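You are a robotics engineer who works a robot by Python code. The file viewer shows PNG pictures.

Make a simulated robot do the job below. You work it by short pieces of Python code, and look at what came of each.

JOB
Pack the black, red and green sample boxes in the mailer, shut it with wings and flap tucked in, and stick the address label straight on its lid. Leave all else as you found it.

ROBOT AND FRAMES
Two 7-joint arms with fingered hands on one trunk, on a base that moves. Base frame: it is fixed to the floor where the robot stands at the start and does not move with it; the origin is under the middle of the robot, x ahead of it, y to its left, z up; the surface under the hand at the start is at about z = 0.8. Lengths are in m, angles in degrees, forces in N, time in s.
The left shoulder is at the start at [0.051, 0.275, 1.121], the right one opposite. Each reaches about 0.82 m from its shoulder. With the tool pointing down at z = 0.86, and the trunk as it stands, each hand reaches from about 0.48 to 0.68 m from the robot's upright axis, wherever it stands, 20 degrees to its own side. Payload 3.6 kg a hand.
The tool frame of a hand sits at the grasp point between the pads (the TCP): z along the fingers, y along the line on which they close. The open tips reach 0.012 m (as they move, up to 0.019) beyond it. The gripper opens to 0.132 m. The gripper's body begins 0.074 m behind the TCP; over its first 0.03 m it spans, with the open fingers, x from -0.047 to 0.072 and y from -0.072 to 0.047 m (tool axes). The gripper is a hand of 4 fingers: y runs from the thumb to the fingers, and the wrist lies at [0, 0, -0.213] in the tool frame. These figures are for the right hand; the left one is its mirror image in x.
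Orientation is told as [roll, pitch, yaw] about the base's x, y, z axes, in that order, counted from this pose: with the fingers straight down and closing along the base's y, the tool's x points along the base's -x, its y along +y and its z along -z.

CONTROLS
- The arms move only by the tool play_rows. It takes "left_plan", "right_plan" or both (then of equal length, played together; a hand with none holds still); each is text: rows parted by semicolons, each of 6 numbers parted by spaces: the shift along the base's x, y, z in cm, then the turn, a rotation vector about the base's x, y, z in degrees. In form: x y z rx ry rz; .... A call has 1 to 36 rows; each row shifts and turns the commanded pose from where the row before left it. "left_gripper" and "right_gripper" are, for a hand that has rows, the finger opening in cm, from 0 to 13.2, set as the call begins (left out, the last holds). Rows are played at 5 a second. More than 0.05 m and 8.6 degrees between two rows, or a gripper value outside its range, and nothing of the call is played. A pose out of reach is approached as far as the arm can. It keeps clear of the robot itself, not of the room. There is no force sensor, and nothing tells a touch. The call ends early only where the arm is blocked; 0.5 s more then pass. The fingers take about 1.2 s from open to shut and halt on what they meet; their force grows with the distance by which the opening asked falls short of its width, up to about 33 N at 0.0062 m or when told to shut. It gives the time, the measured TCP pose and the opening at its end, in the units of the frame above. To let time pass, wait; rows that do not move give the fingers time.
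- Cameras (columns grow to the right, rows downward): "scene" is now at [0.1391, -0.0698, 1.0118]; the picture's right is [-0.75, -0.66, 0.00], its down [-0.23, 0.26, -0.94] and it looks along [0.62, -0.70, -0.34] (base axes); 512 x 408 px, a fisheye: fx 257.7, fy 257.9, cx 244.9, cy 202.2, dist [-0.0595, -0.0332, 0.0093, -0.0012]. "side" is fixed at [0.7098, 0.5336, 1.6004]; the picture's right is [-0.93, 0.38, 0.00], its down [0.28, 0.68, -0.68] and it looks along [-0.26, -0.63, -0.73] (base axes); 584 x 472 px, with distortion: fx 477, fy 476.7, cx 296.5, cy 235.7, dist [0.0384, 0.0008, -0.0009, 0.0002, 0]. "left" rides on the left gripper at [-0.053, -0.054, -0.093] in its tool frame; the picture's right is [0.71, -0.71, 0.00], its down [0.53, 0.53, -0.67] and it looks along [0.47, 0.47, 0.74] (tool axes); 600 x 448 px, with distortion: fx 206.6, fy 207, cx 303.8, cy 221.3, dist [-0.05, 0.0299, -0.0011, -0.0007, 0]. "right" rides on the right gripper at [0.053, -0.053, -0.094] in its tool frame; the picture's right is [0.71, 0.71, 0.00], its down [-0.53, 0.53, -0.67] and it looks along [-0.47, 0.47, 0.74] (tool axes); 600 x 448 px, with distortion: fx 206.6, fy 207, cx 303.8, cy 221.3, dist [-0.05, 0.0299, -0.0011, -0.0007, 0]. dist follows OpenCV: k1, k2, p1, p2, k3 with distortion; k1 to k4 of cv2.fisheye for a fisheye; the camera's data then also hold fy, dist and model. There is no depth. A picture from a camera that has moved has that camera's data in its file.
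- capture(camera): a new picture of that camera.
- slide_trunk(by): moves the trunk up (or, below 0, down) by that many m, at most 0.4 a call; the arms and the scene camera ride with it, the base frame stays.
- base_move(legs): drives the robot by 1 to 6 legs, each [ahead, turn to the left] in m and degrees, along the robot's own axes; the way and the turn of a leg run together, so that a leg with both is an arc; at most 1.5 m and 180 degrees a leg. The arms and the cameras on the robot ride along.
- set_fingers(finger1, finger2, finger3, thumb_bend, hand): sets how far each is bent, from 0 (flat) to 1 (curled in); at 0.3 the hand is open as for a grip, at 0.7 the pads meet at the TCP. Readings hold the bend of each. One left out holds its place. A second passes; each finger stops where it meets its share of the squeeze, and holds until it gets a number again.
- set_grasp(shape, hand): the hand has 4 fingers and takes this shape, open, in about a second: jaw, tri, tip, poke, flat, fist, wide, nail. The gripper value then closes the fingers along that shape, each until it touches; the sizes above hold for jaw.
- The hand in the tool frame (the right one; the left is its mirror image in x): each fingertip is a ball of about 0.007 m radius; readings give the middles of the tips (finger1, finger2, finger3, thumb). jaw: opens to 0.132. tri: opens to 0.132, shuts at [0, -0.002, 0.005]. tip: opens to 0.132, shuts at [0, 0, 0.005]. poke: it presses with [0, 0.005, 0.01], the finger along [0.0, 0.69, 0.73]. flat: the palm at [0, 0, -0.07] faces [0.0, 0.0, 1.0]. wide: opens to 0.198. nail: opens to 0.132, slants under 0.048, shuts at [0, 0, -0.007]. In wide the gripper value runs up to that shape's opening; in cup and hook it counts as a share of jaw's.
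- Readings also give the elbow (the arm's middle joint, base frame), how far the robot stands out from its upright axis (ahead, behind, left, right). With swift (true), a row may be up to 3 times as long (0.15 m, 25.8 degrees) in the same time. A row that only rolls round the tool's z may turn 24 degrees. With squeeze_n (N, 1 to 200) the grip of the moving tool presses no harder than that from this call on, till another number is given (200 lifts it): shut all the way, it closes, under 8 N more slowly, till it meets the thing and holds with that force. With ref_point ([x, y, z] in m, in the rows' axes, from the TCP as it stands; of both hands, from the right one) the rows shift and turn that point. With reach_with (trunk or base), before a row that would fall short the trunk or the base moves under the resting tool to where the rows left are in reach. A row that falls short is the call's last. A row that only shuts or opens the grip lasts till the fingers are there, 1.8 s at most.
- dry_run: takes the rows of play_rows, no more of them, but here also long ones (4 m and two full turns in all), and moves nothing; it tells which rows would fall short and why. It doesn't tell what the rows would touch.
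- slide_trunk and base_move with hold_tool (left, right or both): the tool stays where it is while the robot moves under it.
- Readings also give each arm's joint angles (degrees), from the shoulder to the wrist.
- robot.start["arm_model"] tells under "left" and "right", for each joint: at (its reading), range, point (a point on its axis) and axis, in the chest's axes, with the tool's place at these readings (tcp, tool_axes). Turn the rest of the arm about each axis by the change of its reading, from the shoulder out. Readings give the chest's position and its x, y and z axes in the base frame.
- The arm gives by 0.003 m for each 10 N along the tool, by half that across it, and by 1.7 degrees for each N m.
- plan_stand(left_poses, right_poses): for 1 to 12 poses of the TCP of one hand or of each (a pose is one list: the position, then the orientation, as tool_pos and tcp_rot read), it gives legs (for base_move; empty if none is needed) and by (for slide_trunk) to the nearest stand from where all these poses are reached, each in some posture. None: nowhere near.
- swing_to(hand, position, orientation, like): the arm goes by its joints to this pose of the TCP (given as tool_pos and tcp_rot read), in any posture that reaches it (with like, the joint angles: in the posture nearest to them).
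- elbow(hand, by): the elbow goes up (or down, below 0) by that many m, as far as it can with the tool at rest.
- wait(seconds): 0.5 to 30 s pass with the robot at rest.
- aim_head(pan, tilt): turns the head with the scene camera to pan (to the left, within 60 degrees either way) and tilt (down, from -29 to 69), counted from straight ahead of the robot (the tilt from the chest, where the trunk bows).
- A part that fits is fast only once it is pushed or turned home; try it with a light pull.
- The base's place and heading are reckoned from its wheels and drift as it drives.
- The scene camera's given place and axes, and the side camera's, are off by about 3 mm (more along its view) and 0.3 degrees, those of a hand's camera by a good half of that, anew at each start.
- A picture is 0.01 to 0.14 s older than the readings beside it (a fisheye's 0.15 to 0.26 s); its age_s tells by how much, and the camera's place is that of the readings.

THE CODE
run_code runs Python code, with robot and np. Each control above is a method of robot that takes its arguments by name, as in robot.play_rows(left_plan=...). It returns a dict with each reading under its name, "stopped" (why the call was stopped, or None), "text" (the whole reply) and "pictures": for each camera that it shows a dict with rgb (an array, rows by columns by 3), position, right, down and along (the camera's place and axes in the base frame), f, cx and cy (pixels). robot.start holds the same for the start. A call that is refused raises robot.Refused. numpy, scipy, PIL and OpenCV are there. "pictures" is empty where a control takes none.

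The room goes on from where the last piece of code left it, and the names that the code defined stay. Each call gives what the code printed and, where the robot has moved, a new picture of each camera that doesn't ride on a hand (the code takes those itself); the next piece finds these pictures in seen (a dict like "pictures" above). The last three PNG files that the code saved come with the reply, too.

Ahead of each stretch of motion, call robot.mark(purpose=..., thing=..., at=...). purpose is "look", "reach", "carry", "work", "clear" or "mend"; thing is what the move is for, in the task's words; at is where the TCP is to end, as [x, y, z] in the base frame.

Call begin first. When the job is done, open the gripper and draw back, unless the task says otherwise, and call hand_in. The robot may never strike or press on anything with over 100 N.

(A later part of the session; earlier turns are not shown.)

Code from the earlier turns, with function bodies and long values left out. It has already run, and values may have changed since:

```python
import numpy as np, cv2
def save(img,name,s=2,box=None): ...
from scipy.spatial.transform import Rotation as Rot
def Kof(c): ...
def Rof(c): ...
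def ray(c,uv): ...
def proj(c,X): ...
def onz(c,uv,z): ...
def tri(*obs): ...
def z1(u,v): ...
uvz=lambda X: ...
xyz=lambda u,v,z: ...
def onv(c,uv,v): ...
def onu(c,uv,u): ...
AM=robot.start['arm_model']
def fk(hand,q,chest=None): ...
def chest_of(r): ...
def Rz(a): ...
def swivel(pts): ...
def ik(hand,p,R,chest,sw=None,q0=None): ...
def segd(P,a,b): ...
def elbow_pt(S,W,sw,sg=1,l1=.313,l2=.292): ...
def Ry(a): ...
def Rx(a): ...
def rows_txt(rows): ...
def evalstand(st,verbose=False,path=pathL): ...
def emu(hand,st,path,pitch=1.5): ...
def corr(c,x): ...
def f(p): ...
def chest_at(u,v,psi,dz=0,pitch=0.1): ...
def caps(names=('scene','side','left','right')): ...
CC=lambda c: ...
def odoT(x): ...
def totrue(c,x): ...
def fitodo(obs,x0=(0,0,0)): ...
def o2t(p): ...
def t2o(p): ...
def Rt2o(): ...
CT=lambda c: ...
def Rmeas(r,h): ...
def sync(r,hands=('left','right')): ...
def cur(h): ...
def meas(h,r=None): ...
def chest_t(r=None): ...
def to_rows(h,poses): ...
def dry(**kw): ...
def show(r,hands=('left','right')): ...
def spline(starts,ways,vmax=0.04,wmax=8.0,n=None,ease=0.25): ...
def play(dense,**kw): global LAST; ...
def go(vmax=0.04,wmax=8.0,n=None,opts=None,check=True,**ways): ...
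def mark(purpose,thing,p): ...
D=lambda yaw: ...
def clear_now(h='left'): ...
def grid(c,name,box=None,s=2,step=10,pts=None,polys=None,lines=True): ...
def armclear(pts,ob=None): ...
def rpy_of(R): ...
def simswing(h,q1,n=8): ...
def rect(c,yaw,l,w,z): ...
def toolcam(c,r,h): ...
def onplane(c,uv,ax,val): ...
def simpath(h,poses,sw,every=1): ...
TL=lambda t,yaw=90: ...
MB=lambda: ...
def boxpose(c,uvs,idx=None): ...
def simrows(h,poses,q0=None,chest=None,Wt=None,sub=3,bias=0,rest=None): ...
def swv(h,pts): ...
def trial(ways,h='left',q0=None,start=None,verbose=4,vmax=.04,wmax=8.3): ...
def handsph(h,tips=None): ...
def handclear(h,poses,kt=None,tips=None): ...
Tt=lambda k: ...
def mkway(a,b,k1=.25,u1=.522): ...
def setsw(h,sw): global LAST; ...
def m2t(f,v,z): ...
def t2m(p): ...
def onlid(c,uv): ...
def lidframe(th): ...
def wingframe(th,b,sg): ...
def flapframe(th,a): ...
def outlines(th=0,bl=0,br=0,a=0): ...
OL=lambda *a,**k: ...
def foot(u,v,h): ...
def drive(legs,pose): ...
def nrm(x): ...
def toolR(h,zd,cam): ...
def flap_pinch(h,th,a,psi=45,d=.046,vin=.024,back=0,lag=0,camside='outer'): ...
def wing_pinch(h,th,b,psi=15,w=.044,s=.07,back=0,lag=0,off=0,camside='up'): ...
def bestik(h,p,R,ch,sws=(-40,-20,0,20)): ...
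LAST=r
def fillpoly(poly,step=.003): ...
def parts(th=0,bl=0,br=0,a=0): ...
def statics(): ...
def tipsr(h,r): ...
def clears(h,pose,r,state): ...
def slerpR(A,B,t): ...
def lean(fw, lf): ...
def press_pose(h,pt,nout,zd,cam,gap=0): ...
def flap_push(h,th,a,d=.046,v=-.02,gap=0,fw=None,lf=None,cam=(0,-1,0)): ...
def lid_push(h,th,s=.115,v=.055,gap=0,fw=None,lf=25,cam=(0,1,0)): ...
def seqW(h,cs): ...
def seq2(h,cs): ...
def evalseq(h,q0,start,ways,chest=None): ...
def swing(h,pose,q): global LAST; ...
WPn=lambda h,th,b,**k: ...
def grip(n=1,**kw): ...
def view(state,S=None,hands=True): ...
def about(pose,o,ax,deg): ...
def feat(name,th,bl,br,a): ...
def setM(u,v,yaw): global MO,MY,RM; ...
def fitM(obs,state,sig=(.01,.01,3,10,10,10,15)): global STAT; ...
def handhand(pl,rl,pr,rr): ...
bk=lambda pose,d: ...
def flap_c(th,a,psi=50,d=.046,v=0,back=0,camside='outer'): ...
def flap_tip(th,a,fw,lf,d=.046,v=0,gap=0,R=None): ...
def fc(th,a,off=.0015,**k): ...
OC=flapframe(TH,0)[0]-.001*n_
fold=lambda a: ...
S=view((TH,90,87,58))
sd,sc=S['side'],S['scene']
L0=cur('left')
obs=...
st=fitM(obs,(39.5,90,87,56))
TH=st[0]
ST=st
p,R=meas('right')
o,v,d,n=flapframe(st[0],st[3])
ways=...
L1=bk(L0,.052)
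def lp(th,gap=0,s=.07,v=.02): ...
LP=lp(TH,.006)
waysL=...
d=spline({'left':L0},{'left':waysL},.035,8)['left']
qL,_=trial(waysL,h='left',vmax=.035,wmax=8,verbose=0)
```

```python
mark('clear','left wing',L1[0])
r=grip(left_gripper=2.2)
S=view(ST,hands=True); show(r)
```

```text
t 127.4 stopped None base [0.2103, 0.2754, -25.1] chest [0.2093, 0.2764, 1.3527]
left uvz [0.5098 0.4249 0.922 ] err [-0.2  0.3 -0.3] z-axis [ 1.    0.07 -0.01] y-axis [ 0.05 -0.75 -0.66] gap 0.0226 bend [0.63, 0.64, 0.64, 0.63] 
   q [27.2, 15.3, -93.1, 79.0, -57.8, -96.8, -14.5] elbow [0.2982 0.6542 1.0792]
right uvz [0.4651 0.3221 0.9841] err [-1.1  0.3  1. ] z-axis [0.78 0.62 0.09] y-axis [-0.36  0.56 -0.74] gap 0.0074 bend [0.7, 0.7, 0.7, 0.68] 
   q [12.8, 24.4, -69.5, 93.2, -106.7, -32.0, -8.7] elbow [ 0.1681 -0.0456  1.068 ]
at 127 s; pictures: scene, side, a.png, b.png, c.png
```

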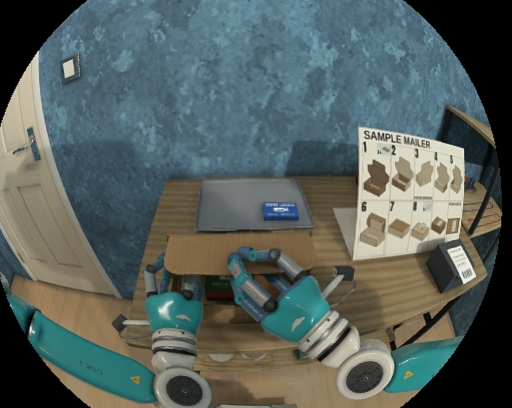

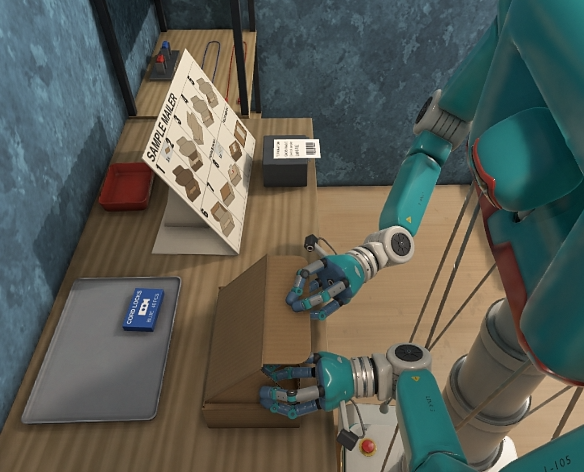

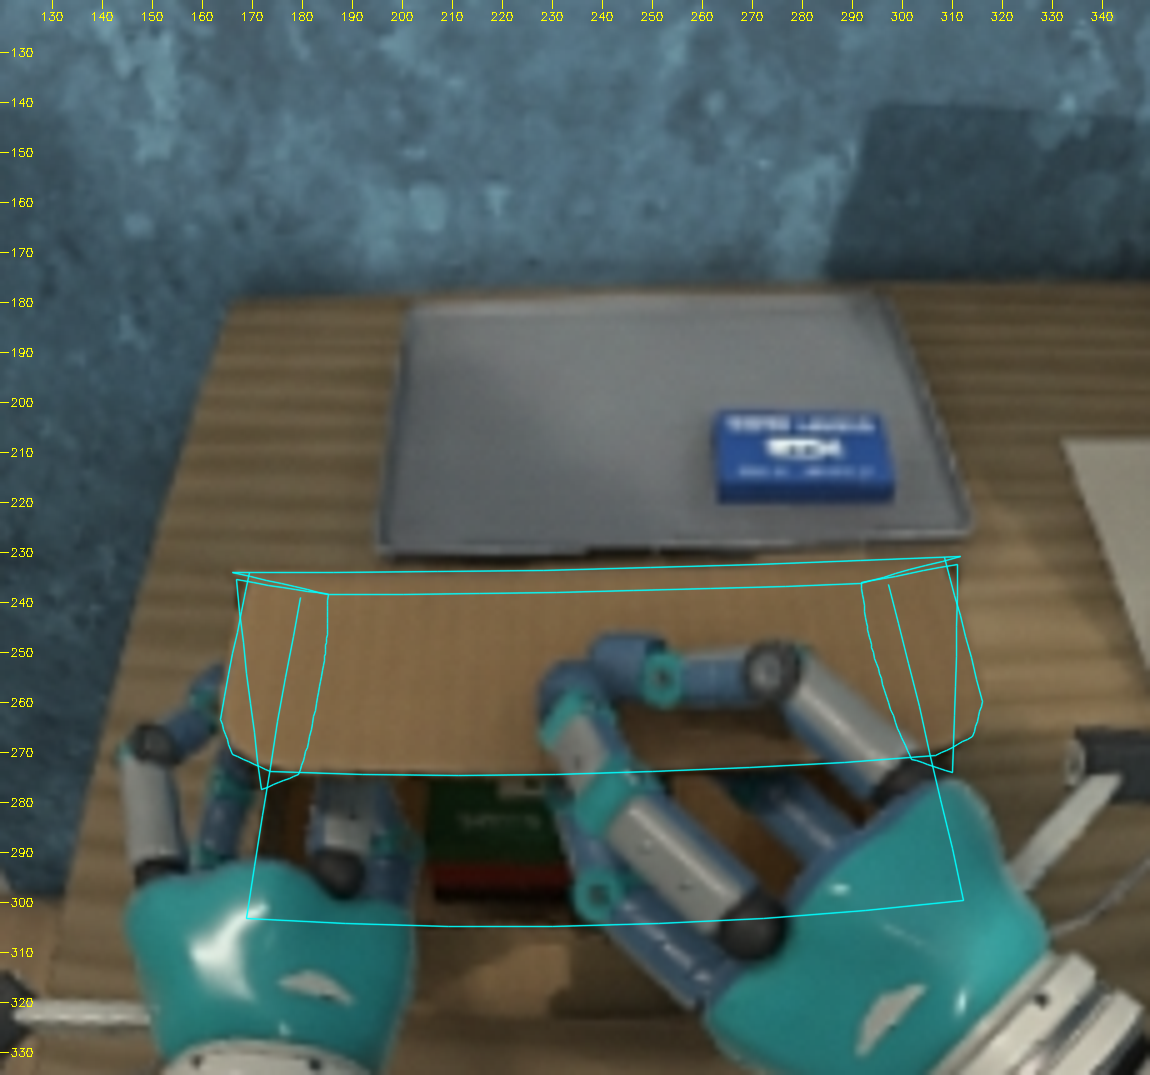

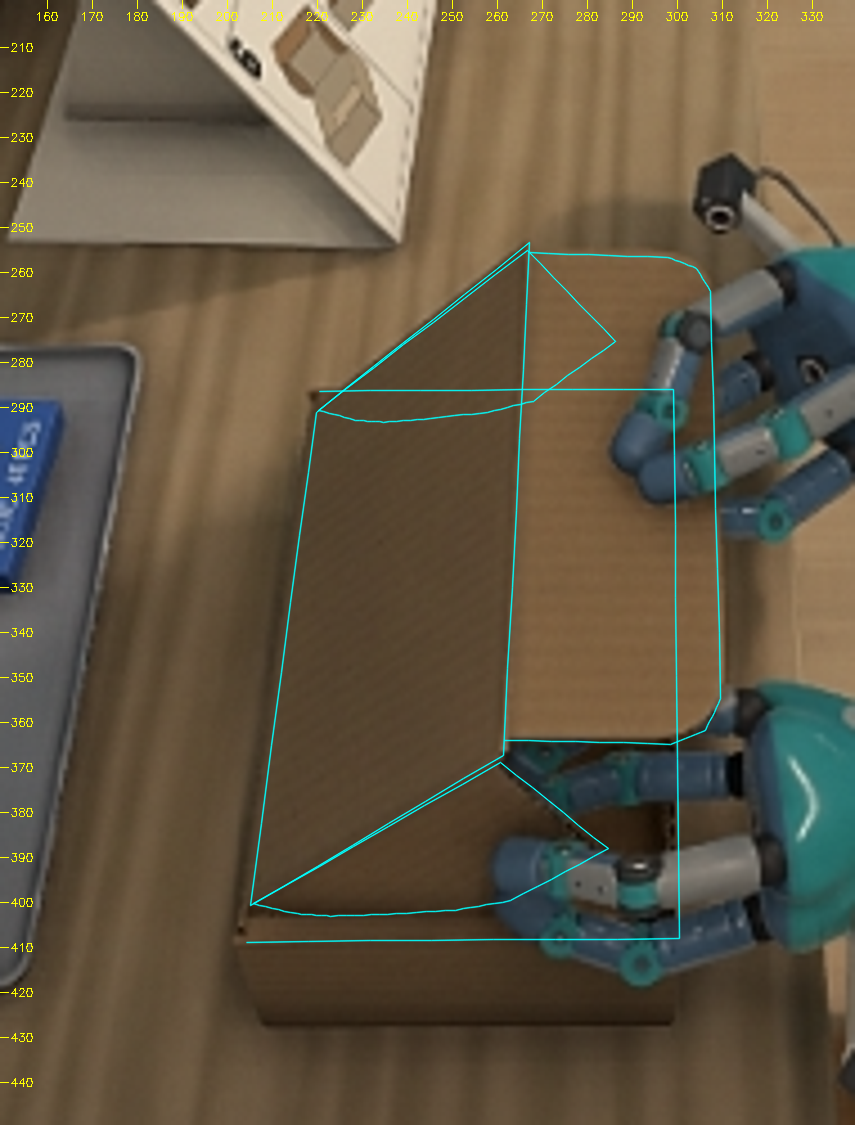

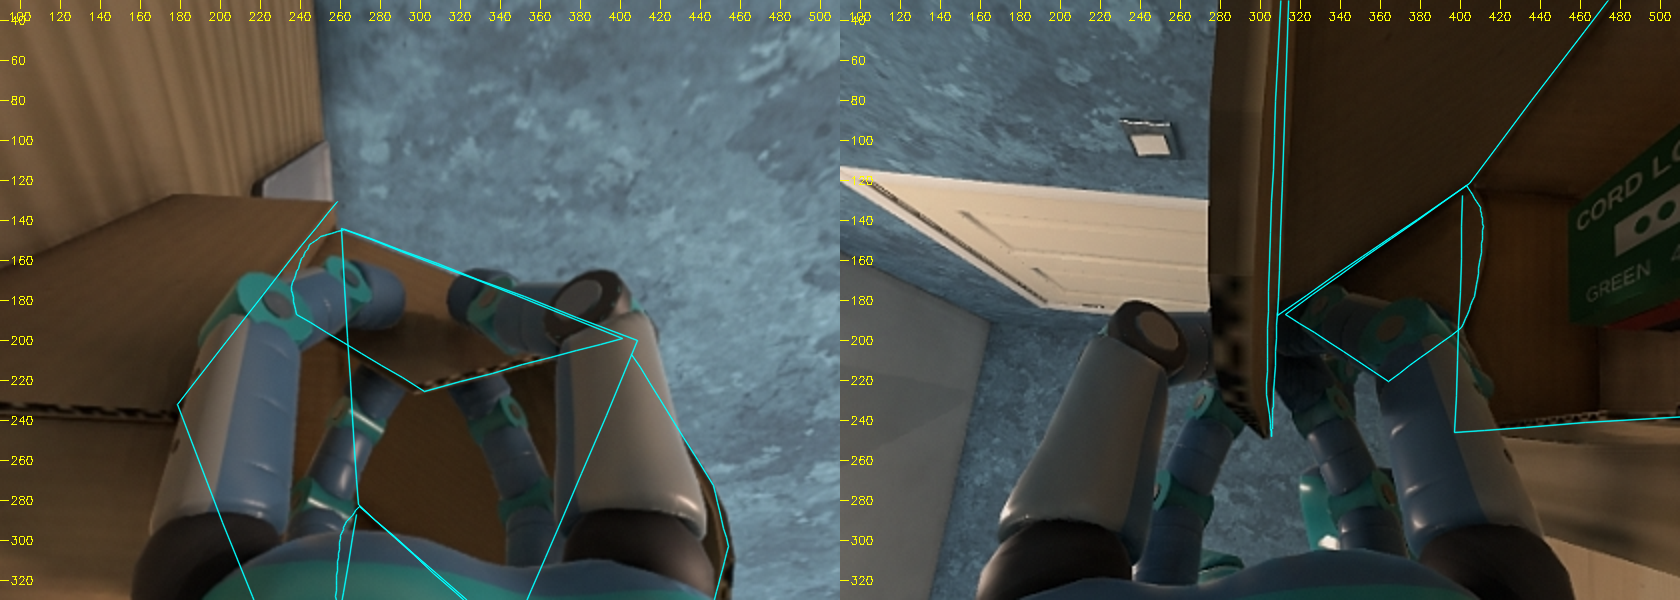

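```python
LP=lp(TH,.022,v=.025)
waysL=[L1,(m2t(.148,.160,.062),slerpR(L0[1],LP[1],.15)),(m2t(.105,.165,.12),slerpR(L0[1],LP[1],.5)),(m2t(.04,.11,.13),slerpR(L0[1],LP[1],.85)),LP]
mark('reach','lid',LP[0])
r=go(left=waysL,vmax=.03,wmax=8); show(r)
S=view(ST)
```

```text
t 131.9 stopped None base [0.2103, 0.2754, -25.1] chest [0.2096, 0.2763, 1.3522]
left uvz [0.5908 0.3431 0.9564] err [-1.3 -1.9 -0.6] z-axis [-0.28 -0.5  -0.82] y-axis [-0.56 -0.61  0.56] gap 0.0224 bend [0.63, 0.64, 0.64, 0.63] 
   q [59.4, 20.9, -65.8, 52.9, 101.8, -67.9, -94.6] elbow [0.4393 0.634  1.2161]
right uvz [0.4654 0.3221 0.9843] err [-0.9  0.3  1.2] z-axis [0.78 0.61 0.09] y-axis [-0.36  0.57 -0.74] gap 0.0075 bend [0.7, 0.7, 0.7, 0.68] 
   q [12.7, 24.4, -69.4, 93.5, -106.5, -31.9, -8.9] elbow [ 0.1681 -0.0456  1.068 ]
at 132 s; pictures: scene, side, a.png, b.png, c.png
```

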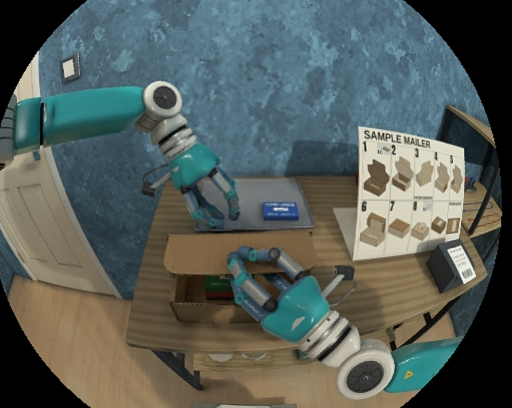

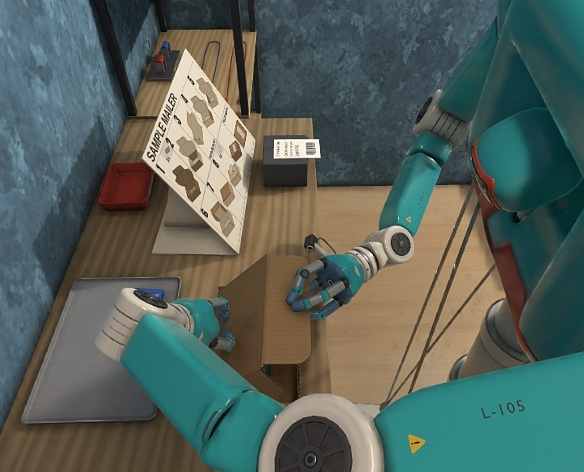

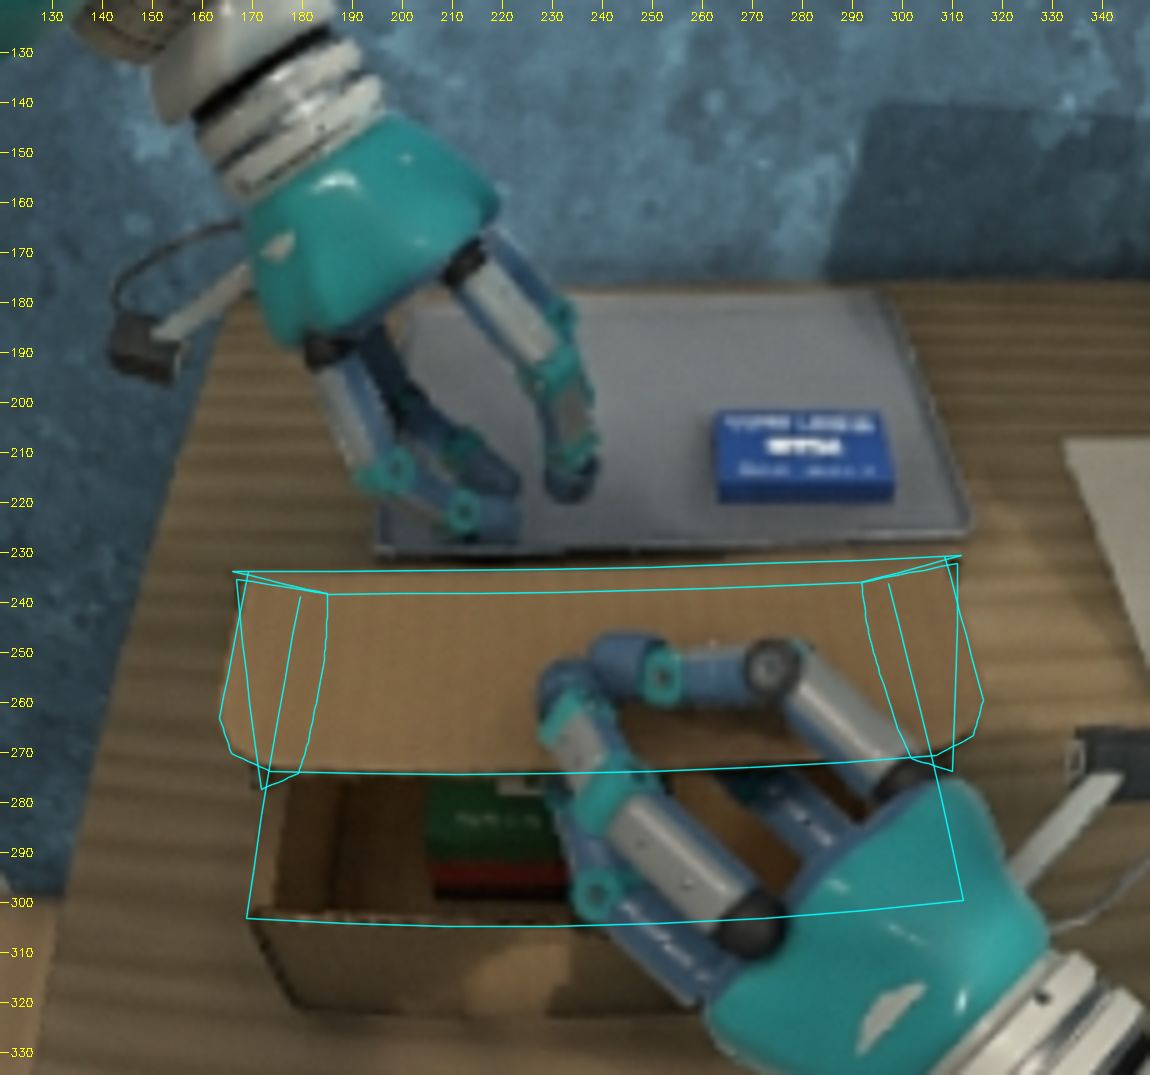

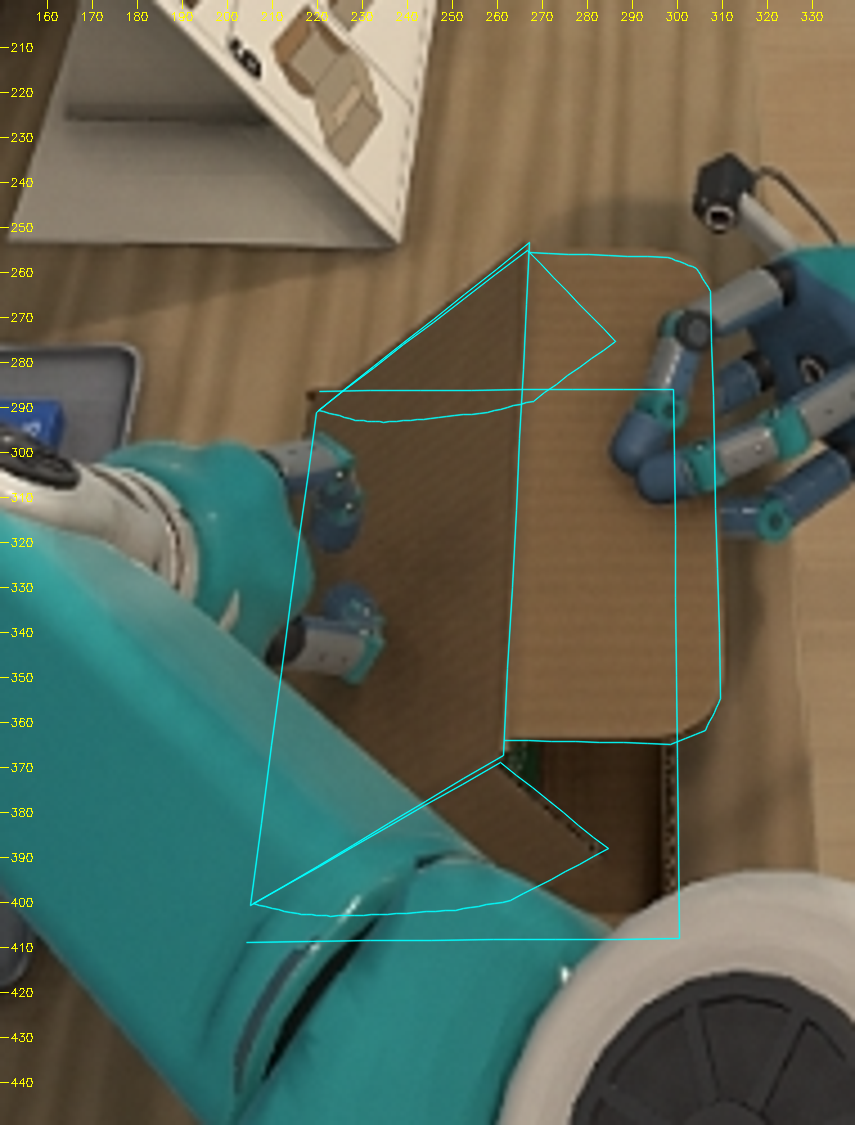

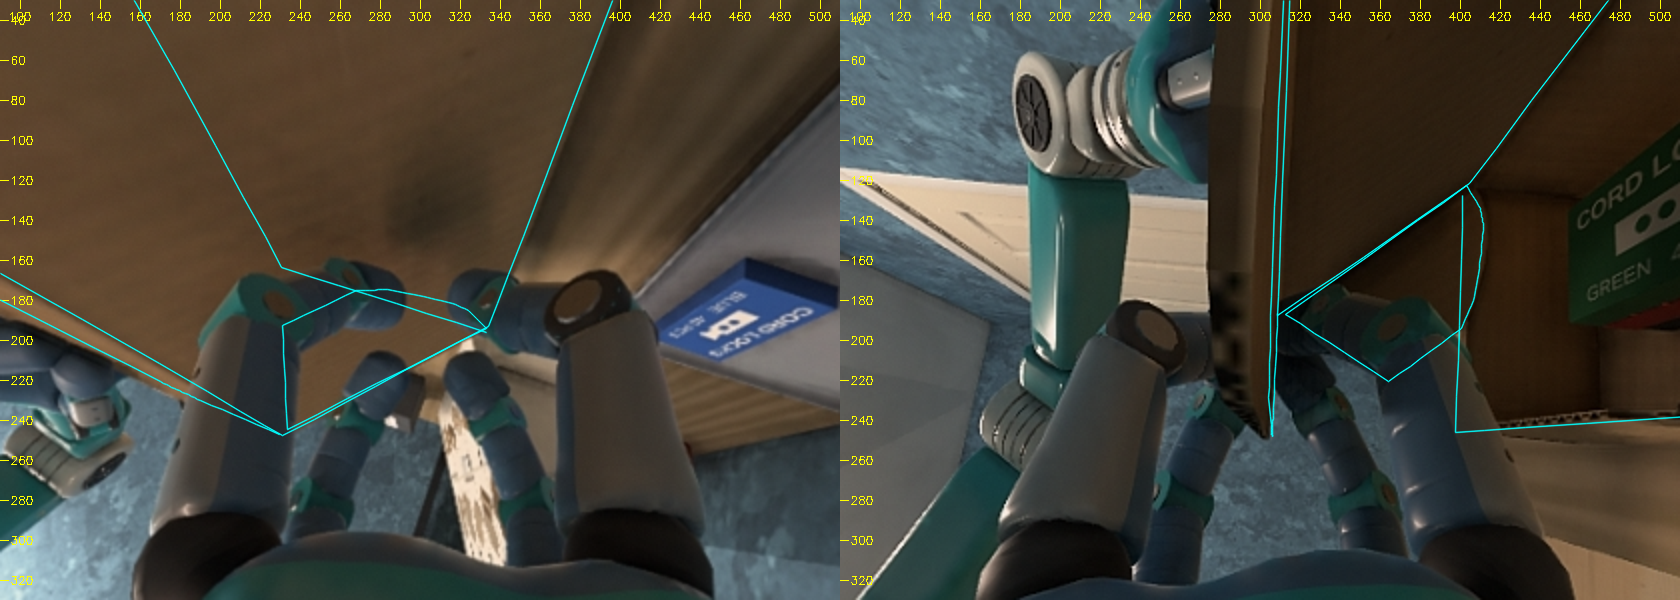

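```python
grid(CT(S['side']),'b.png',(205,240,325,410),6.5,step=5,lines=False)
grid(CT(S['scene']),'a.png',(150,215,325,330),7,step=5,lines=False)
grid(CT(S['left']),'c.png',None,2,step=20,polys=OL(*ST),lines=False)
```

```text
at 132 s; pictures: b.png, a.png, c.png
```

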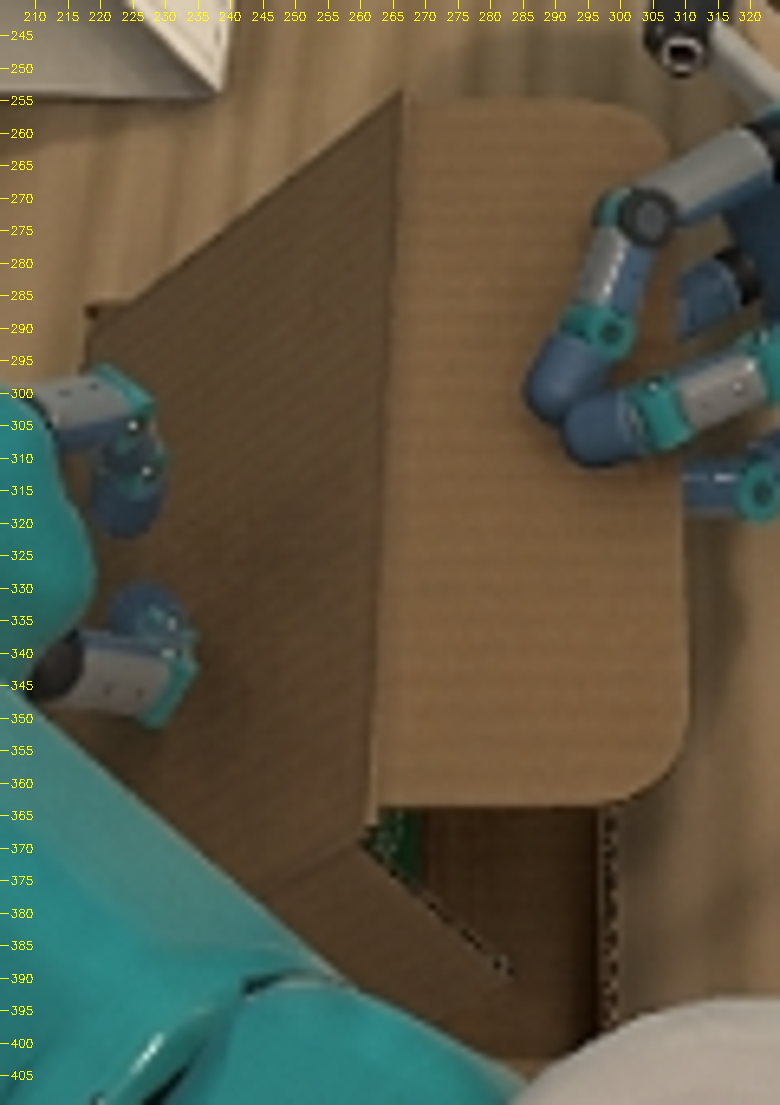

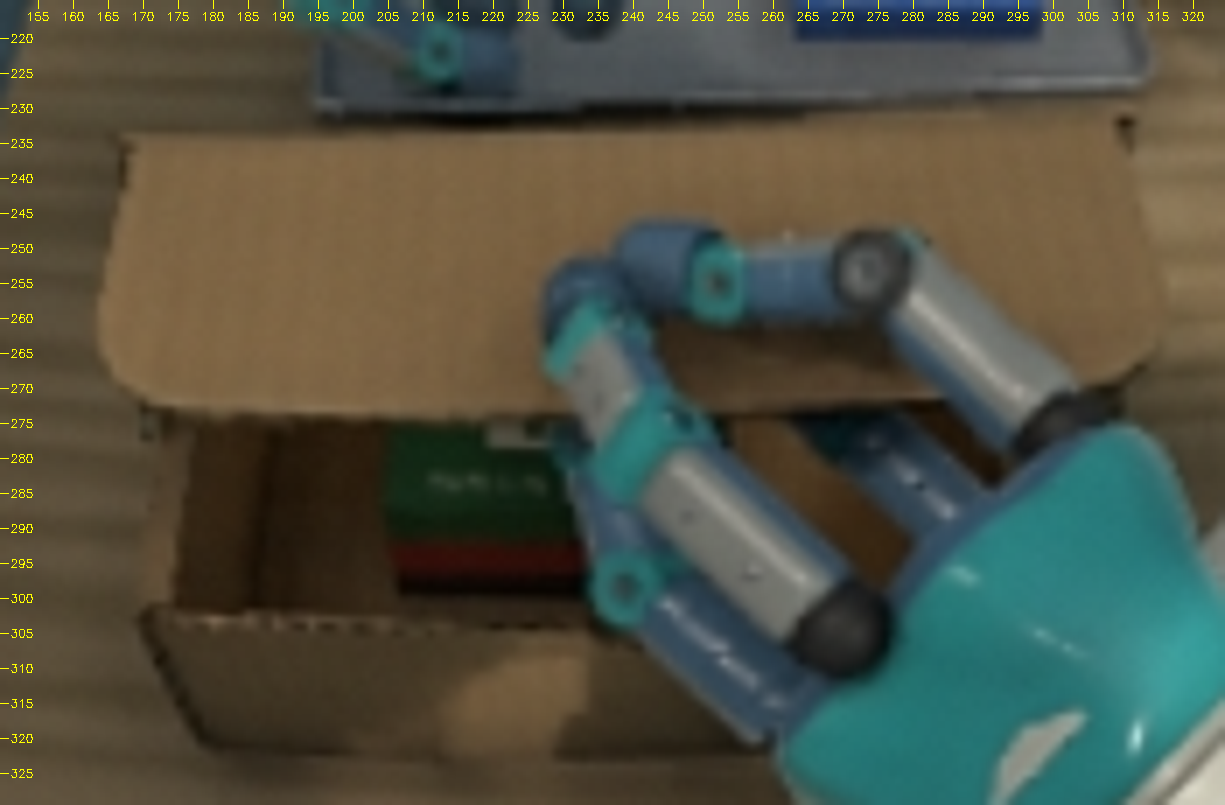

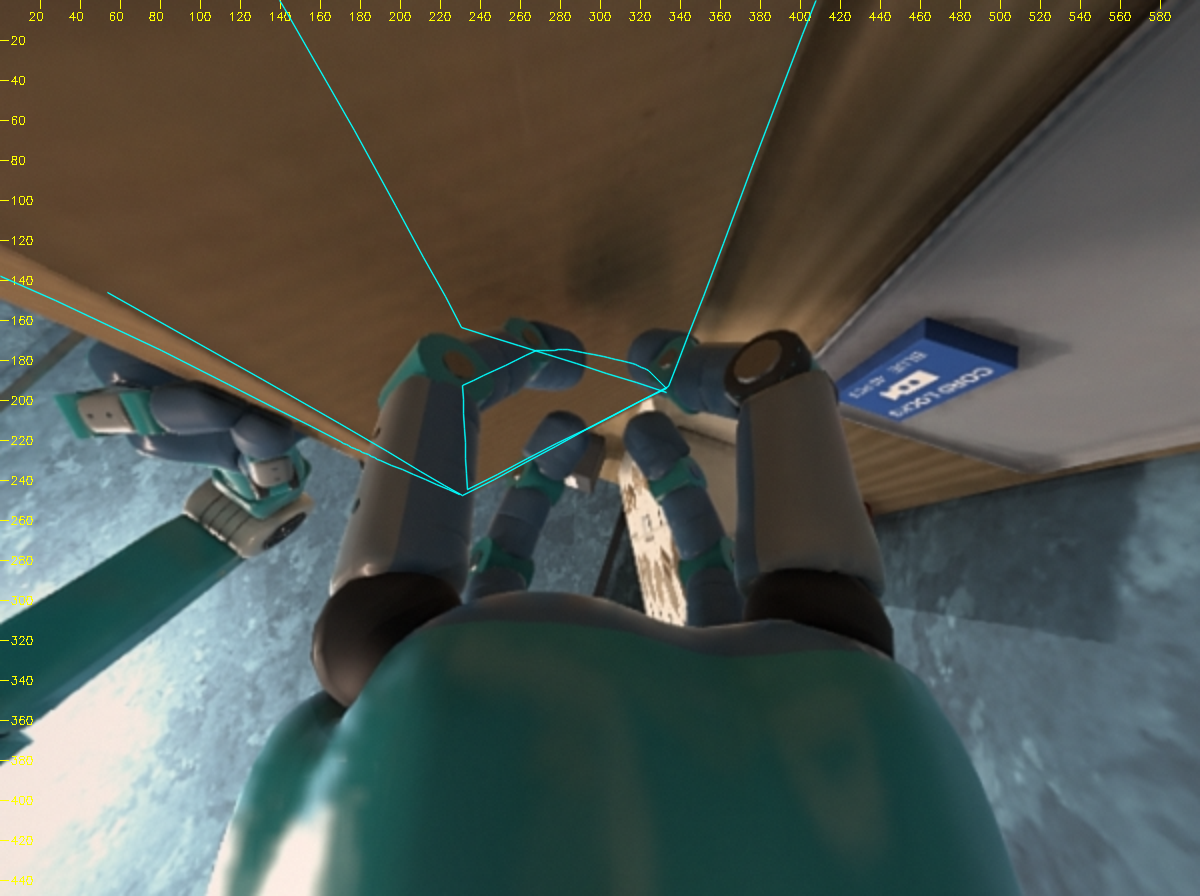

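```python
sd,sc=S['side'],S['scene']
obs=[(sd,'cornerR',(266.6,253)),(sd,'cornerL',(261.0,367.7)),(sd,'crease',(265,295)),(sd,'crease',(262.6,340)),(sd,'flapedge',(308.7,285)),(sd,'flapedge',(310.6,345)),
(sd,'BRt',(217.8,286.6)),(sd,'FLt-FRt',(299.6,380)),(sd,'WL',(284,389.5)),
(sc,'cornerL',(166.3,233.7)),(sc,'cornerR',(312.3,231)),(sc,'flapedge',(185,274)),(sc,'flapedge',(275,273)),(sc,'FLt',(169.3,302.3)),(sc,'FLb',(178,321))]
st=fitM(obs,ST); TH=st[0]; ST=st
p,R=meas('right'); o,v,d,n=flapframe(st[0],st[3]); print('tip off',((p+R[:,2]*.005-o)@np.c_[v,d,n]).round(4), 'plane normal in tool',(R.T@n).round(3))
s_,n_,v_=lidframe(TH); OC2=flapframe(TH,0)[0]-.001*n_; AX2=np.cross(s_,n_); print(OC,OC2)
P1=cur('right'); A1=st[3]
fold2=lambda da:about(P1,OC2,AX2,da)
for da in (0,10,20,24,28): print(A1+da,fold2(da)[0],clears('right',fold2(da),.0075,(TH,90,87,A1+da)))
q,_=trial([fold2(da) for da in (8,16,24)],h='right',wmax=5,verbose=2)
```

```text
pose [ 0.6098  0.3192 -1.5171] th,bl,br,a [42.1 88.4 87.  50.4] res [ 0.4  0.8  0.3 -0.2 -0.   0.1 -1.  -1.3  1.  -0.3  0.4 -0.  -0.   0.1  0.6 -0.6 -0.   0.1 -0.3 -0.2  0.1  0.7  0.6]
tip off [ 0.0023  0.0457 -0.0032] plane normal in tool [ 0.686  0.726 -0.055]
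[0.5168 0.3216 0.9891] [0.5157 0.3217 0.9842]
50.421339681920976 [0.4663 0.3218 0.9831] {'lid': 32, 'wl': 98, 'wr': 48, 'flap': -6, 'walls': 66, 'card': 230, 'table': 116}
60.421339681920976 [0.4672 0.3218 0.9745] {'lid': 32, 'wl': 96, 'wr': 40, 'flap': -6, 'walls': 55, 'card': 223, 'table': 79}
70.42133968192098 [0.4696 0.3217 0.9663] {'lid': 32, 'wl': 94, 'wr': 31, 'flap': -6, 'walls': 39, 'card': 215, 'table': 44}
74.42133968192098 [0.471  0.3217 0.9631] {'lid': 32, 'wl': 93, 'wr': 27, 'flap': -6, 'walls': 31, 'card': 211, 'table': 31}
78.42133968192098 [0.4726 0.3217 0.96  ] {'lid': 32, 'wl': 92, 'wr': 23, 'flap': -6, 'walls': 23, 'card': 207, 'table': 18}
rows 7 min clear 0.251 at 6, max err 0.000, joint margin 34 end [  21.   15.  -80.   63. -130.  -63.    6.] -35
    [0.466 0.322 0.982] [  14.   24.  -71.   91. -109.  -35.   -6.] -48 c0.302
    [0.467 0.322 0.975] [  17.   22.  -76.   82. -118.  -45.    0.] -42 c0.284
    [0.469 0.322 0.967] [  20.   18.  -79.   71. -126.  -56.    5.] -38 c0.263
    [0.471 0.322 0.963] [  21.   15.  -80.   63. -130.  -63.    6.] -35 c0.251
at 132 s; pictures: none, as the robot has not moved
```

```python
def tabclear(h,pose,r):
    Sx=handsph(h,tipsr(h,r)); X=Sx[:,:3]@pose[1].T+pose[0]
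    du=np.maximum(0,.397-X[:,0]); dz=np.maximum(0,np.maximum(X[:,2]-.8,.76-X[:,2])); return int(1000*(np.hypot(du,dz)-Sx[:,3]).min())
print([tabclear('right',fold2(da),.0075) for da in (20,26,30,35)])
dl=spline({'left':cur('left')},{'left':[lp(TH,.0005)]},.006,8,n=6)['left']
dr=spline({'right':cur('right')},{'right':[fold2(da) for da in (9,18,26)]},.03,5)['right']
N=4+len(dr); dl=dl+[dl[-1]]*(N-len(dl)); dr=[cur('right')]*4+dr
print(dry(left=dl,right=dr))
mark('work','flap',dr[-1][0])
r=play({'left':dl,'right':dr},left_gripper=0.3); show(r)
S=view((TH,88,87,A1+26))
```

```text
[73, 51, 36, 18]
every row is in reach
t 135.4 stopped None base [0.2103, 0.2754, -25.1] chest [0.2098, 0.2762, 1.3527]
left uvz [0.5758 0.34   0.9432] err [-0.8 -0.1  0.9] z-axis [-0.28 -0.5  -0.82] y-axis [-0.56 -0.61  0.56] gap 0.0028 bend [0.69, 0.69, 0.69, 0.69] 
   q [58.1, 21.5, -68.5, 55.6, 102.5, -64.6, -93.8] elbow [0.436  0.6392 1.2108]
right uvz [0.4719 0.3234 0.9615] err [ 0.2  1.7 -0. ] z-axis [0.67 0.61 0.42] y-axis [ 0.    0.56 -0.83] gap 0.0075 bend [0.7, 0.7, 0.7, 0.68] 
   q [22.0, 14.5, -80.4, 60.8, -130.6, -64.7, 6.9] elbow [0.2163 0.0102 1.0671]
at 135 s; pictures: scene, side, a.png, b.png, c.png
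```

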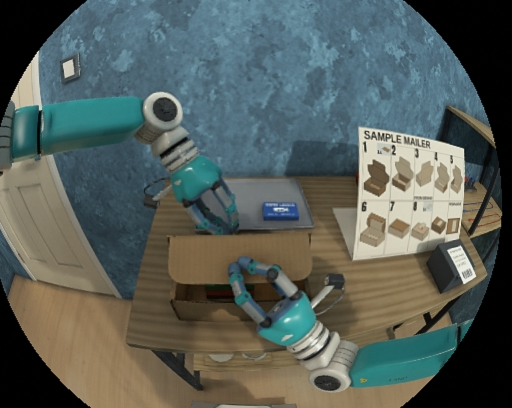

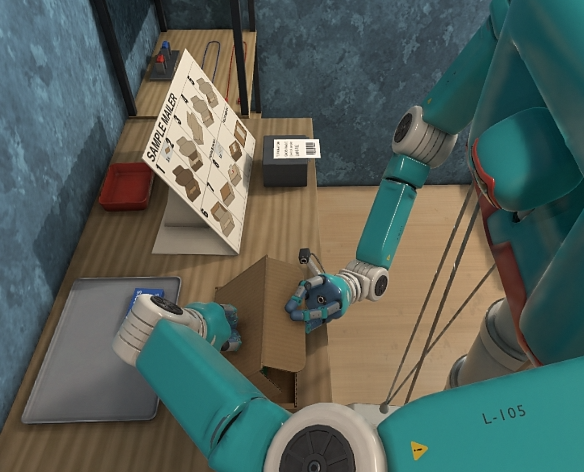

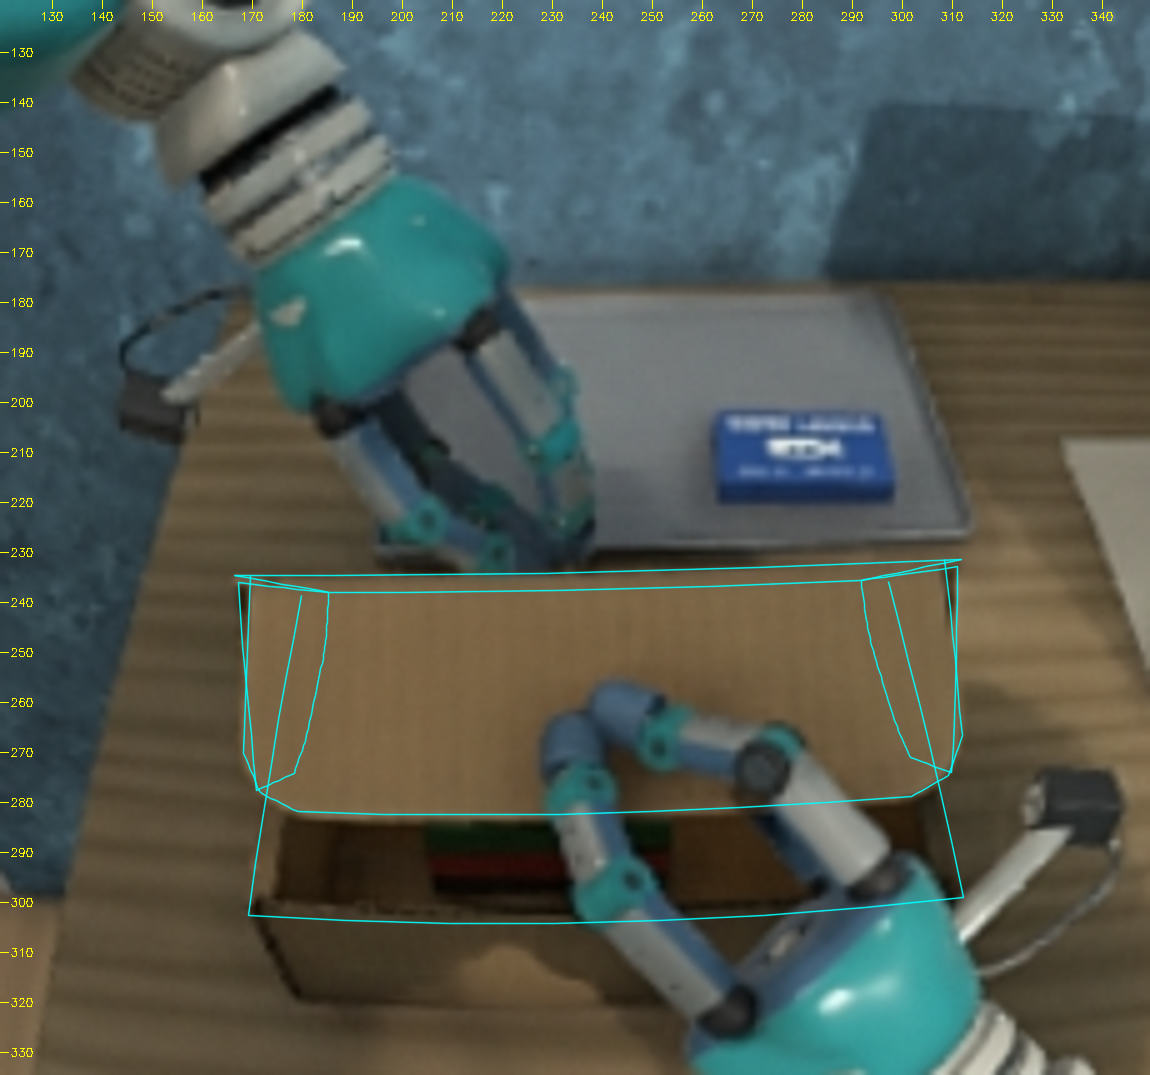

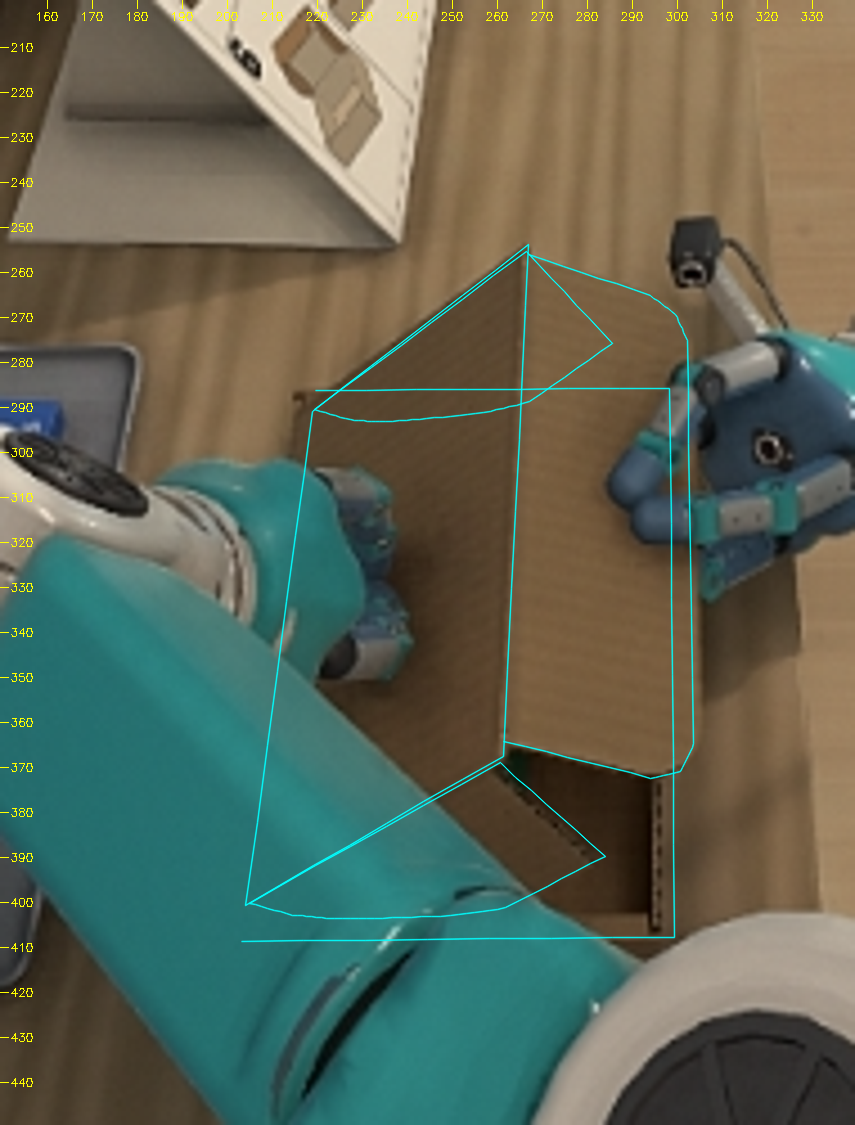

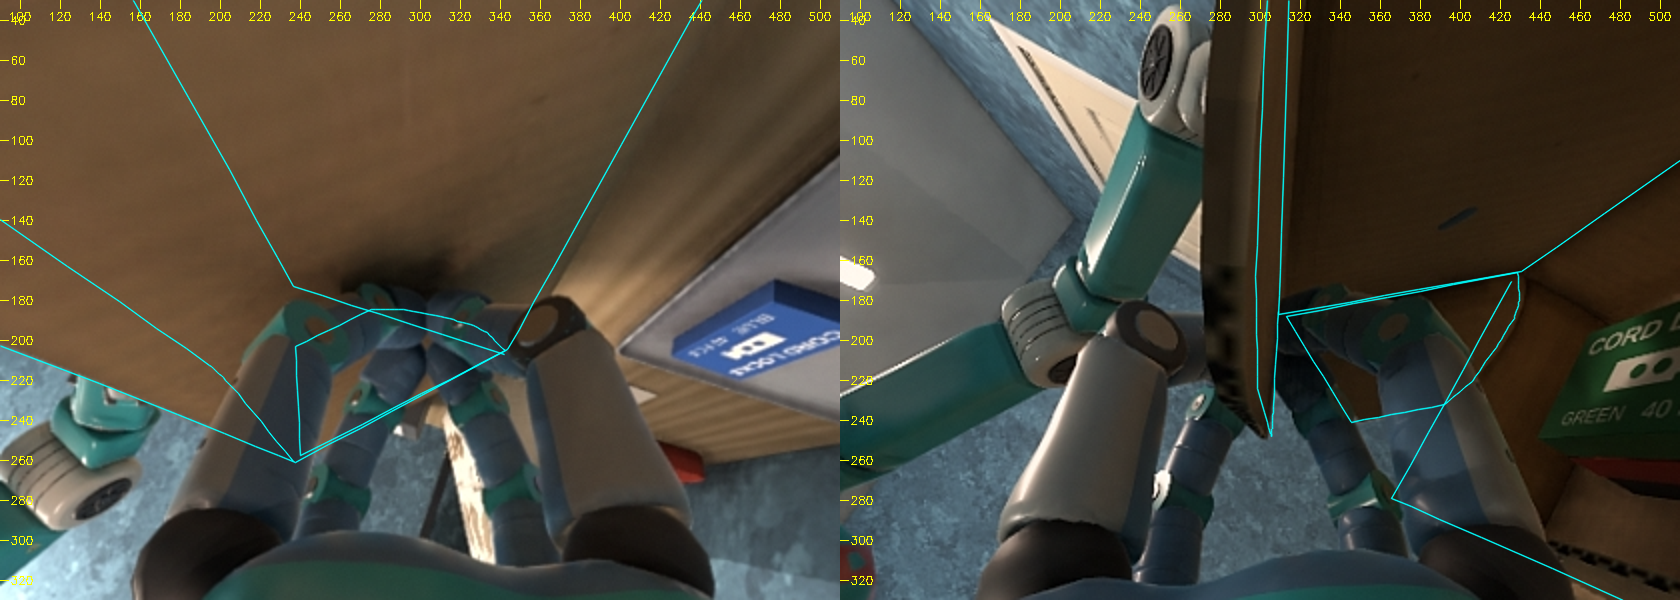

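```python
grid(CT(S['side']),'b.png',(205,240,325,415),6.5,step=5,lines=False)
grid(CT(S['scene']),'a.png',(150,215,325,330),7,step=5,lines=False)
grid(CT(S['right']),'c.png',None,2,step=20,polys=OL(TH,88,87,A1+26),lines=False)
print(np.array(LAST['right_fingertips']),np.array(LAST['left_fingertips']))
```

```text
[[ 0.0086  0.      0.0033]
 [ 0.0006  0.0086  0.0038]
 [-0.0078  0.0006  0.003 ]
 [-0.0002 -0.0064  0.0043]] [[-0.0086  0.      0.0064]
 [ 0.      0.0082  0.0052]
 [ 0.0086 -0.0002  0.0058]
 [-0.0008 -0.0087  0.006 ]]
at 135 s; pictures: b.png, a.png, c.png
```

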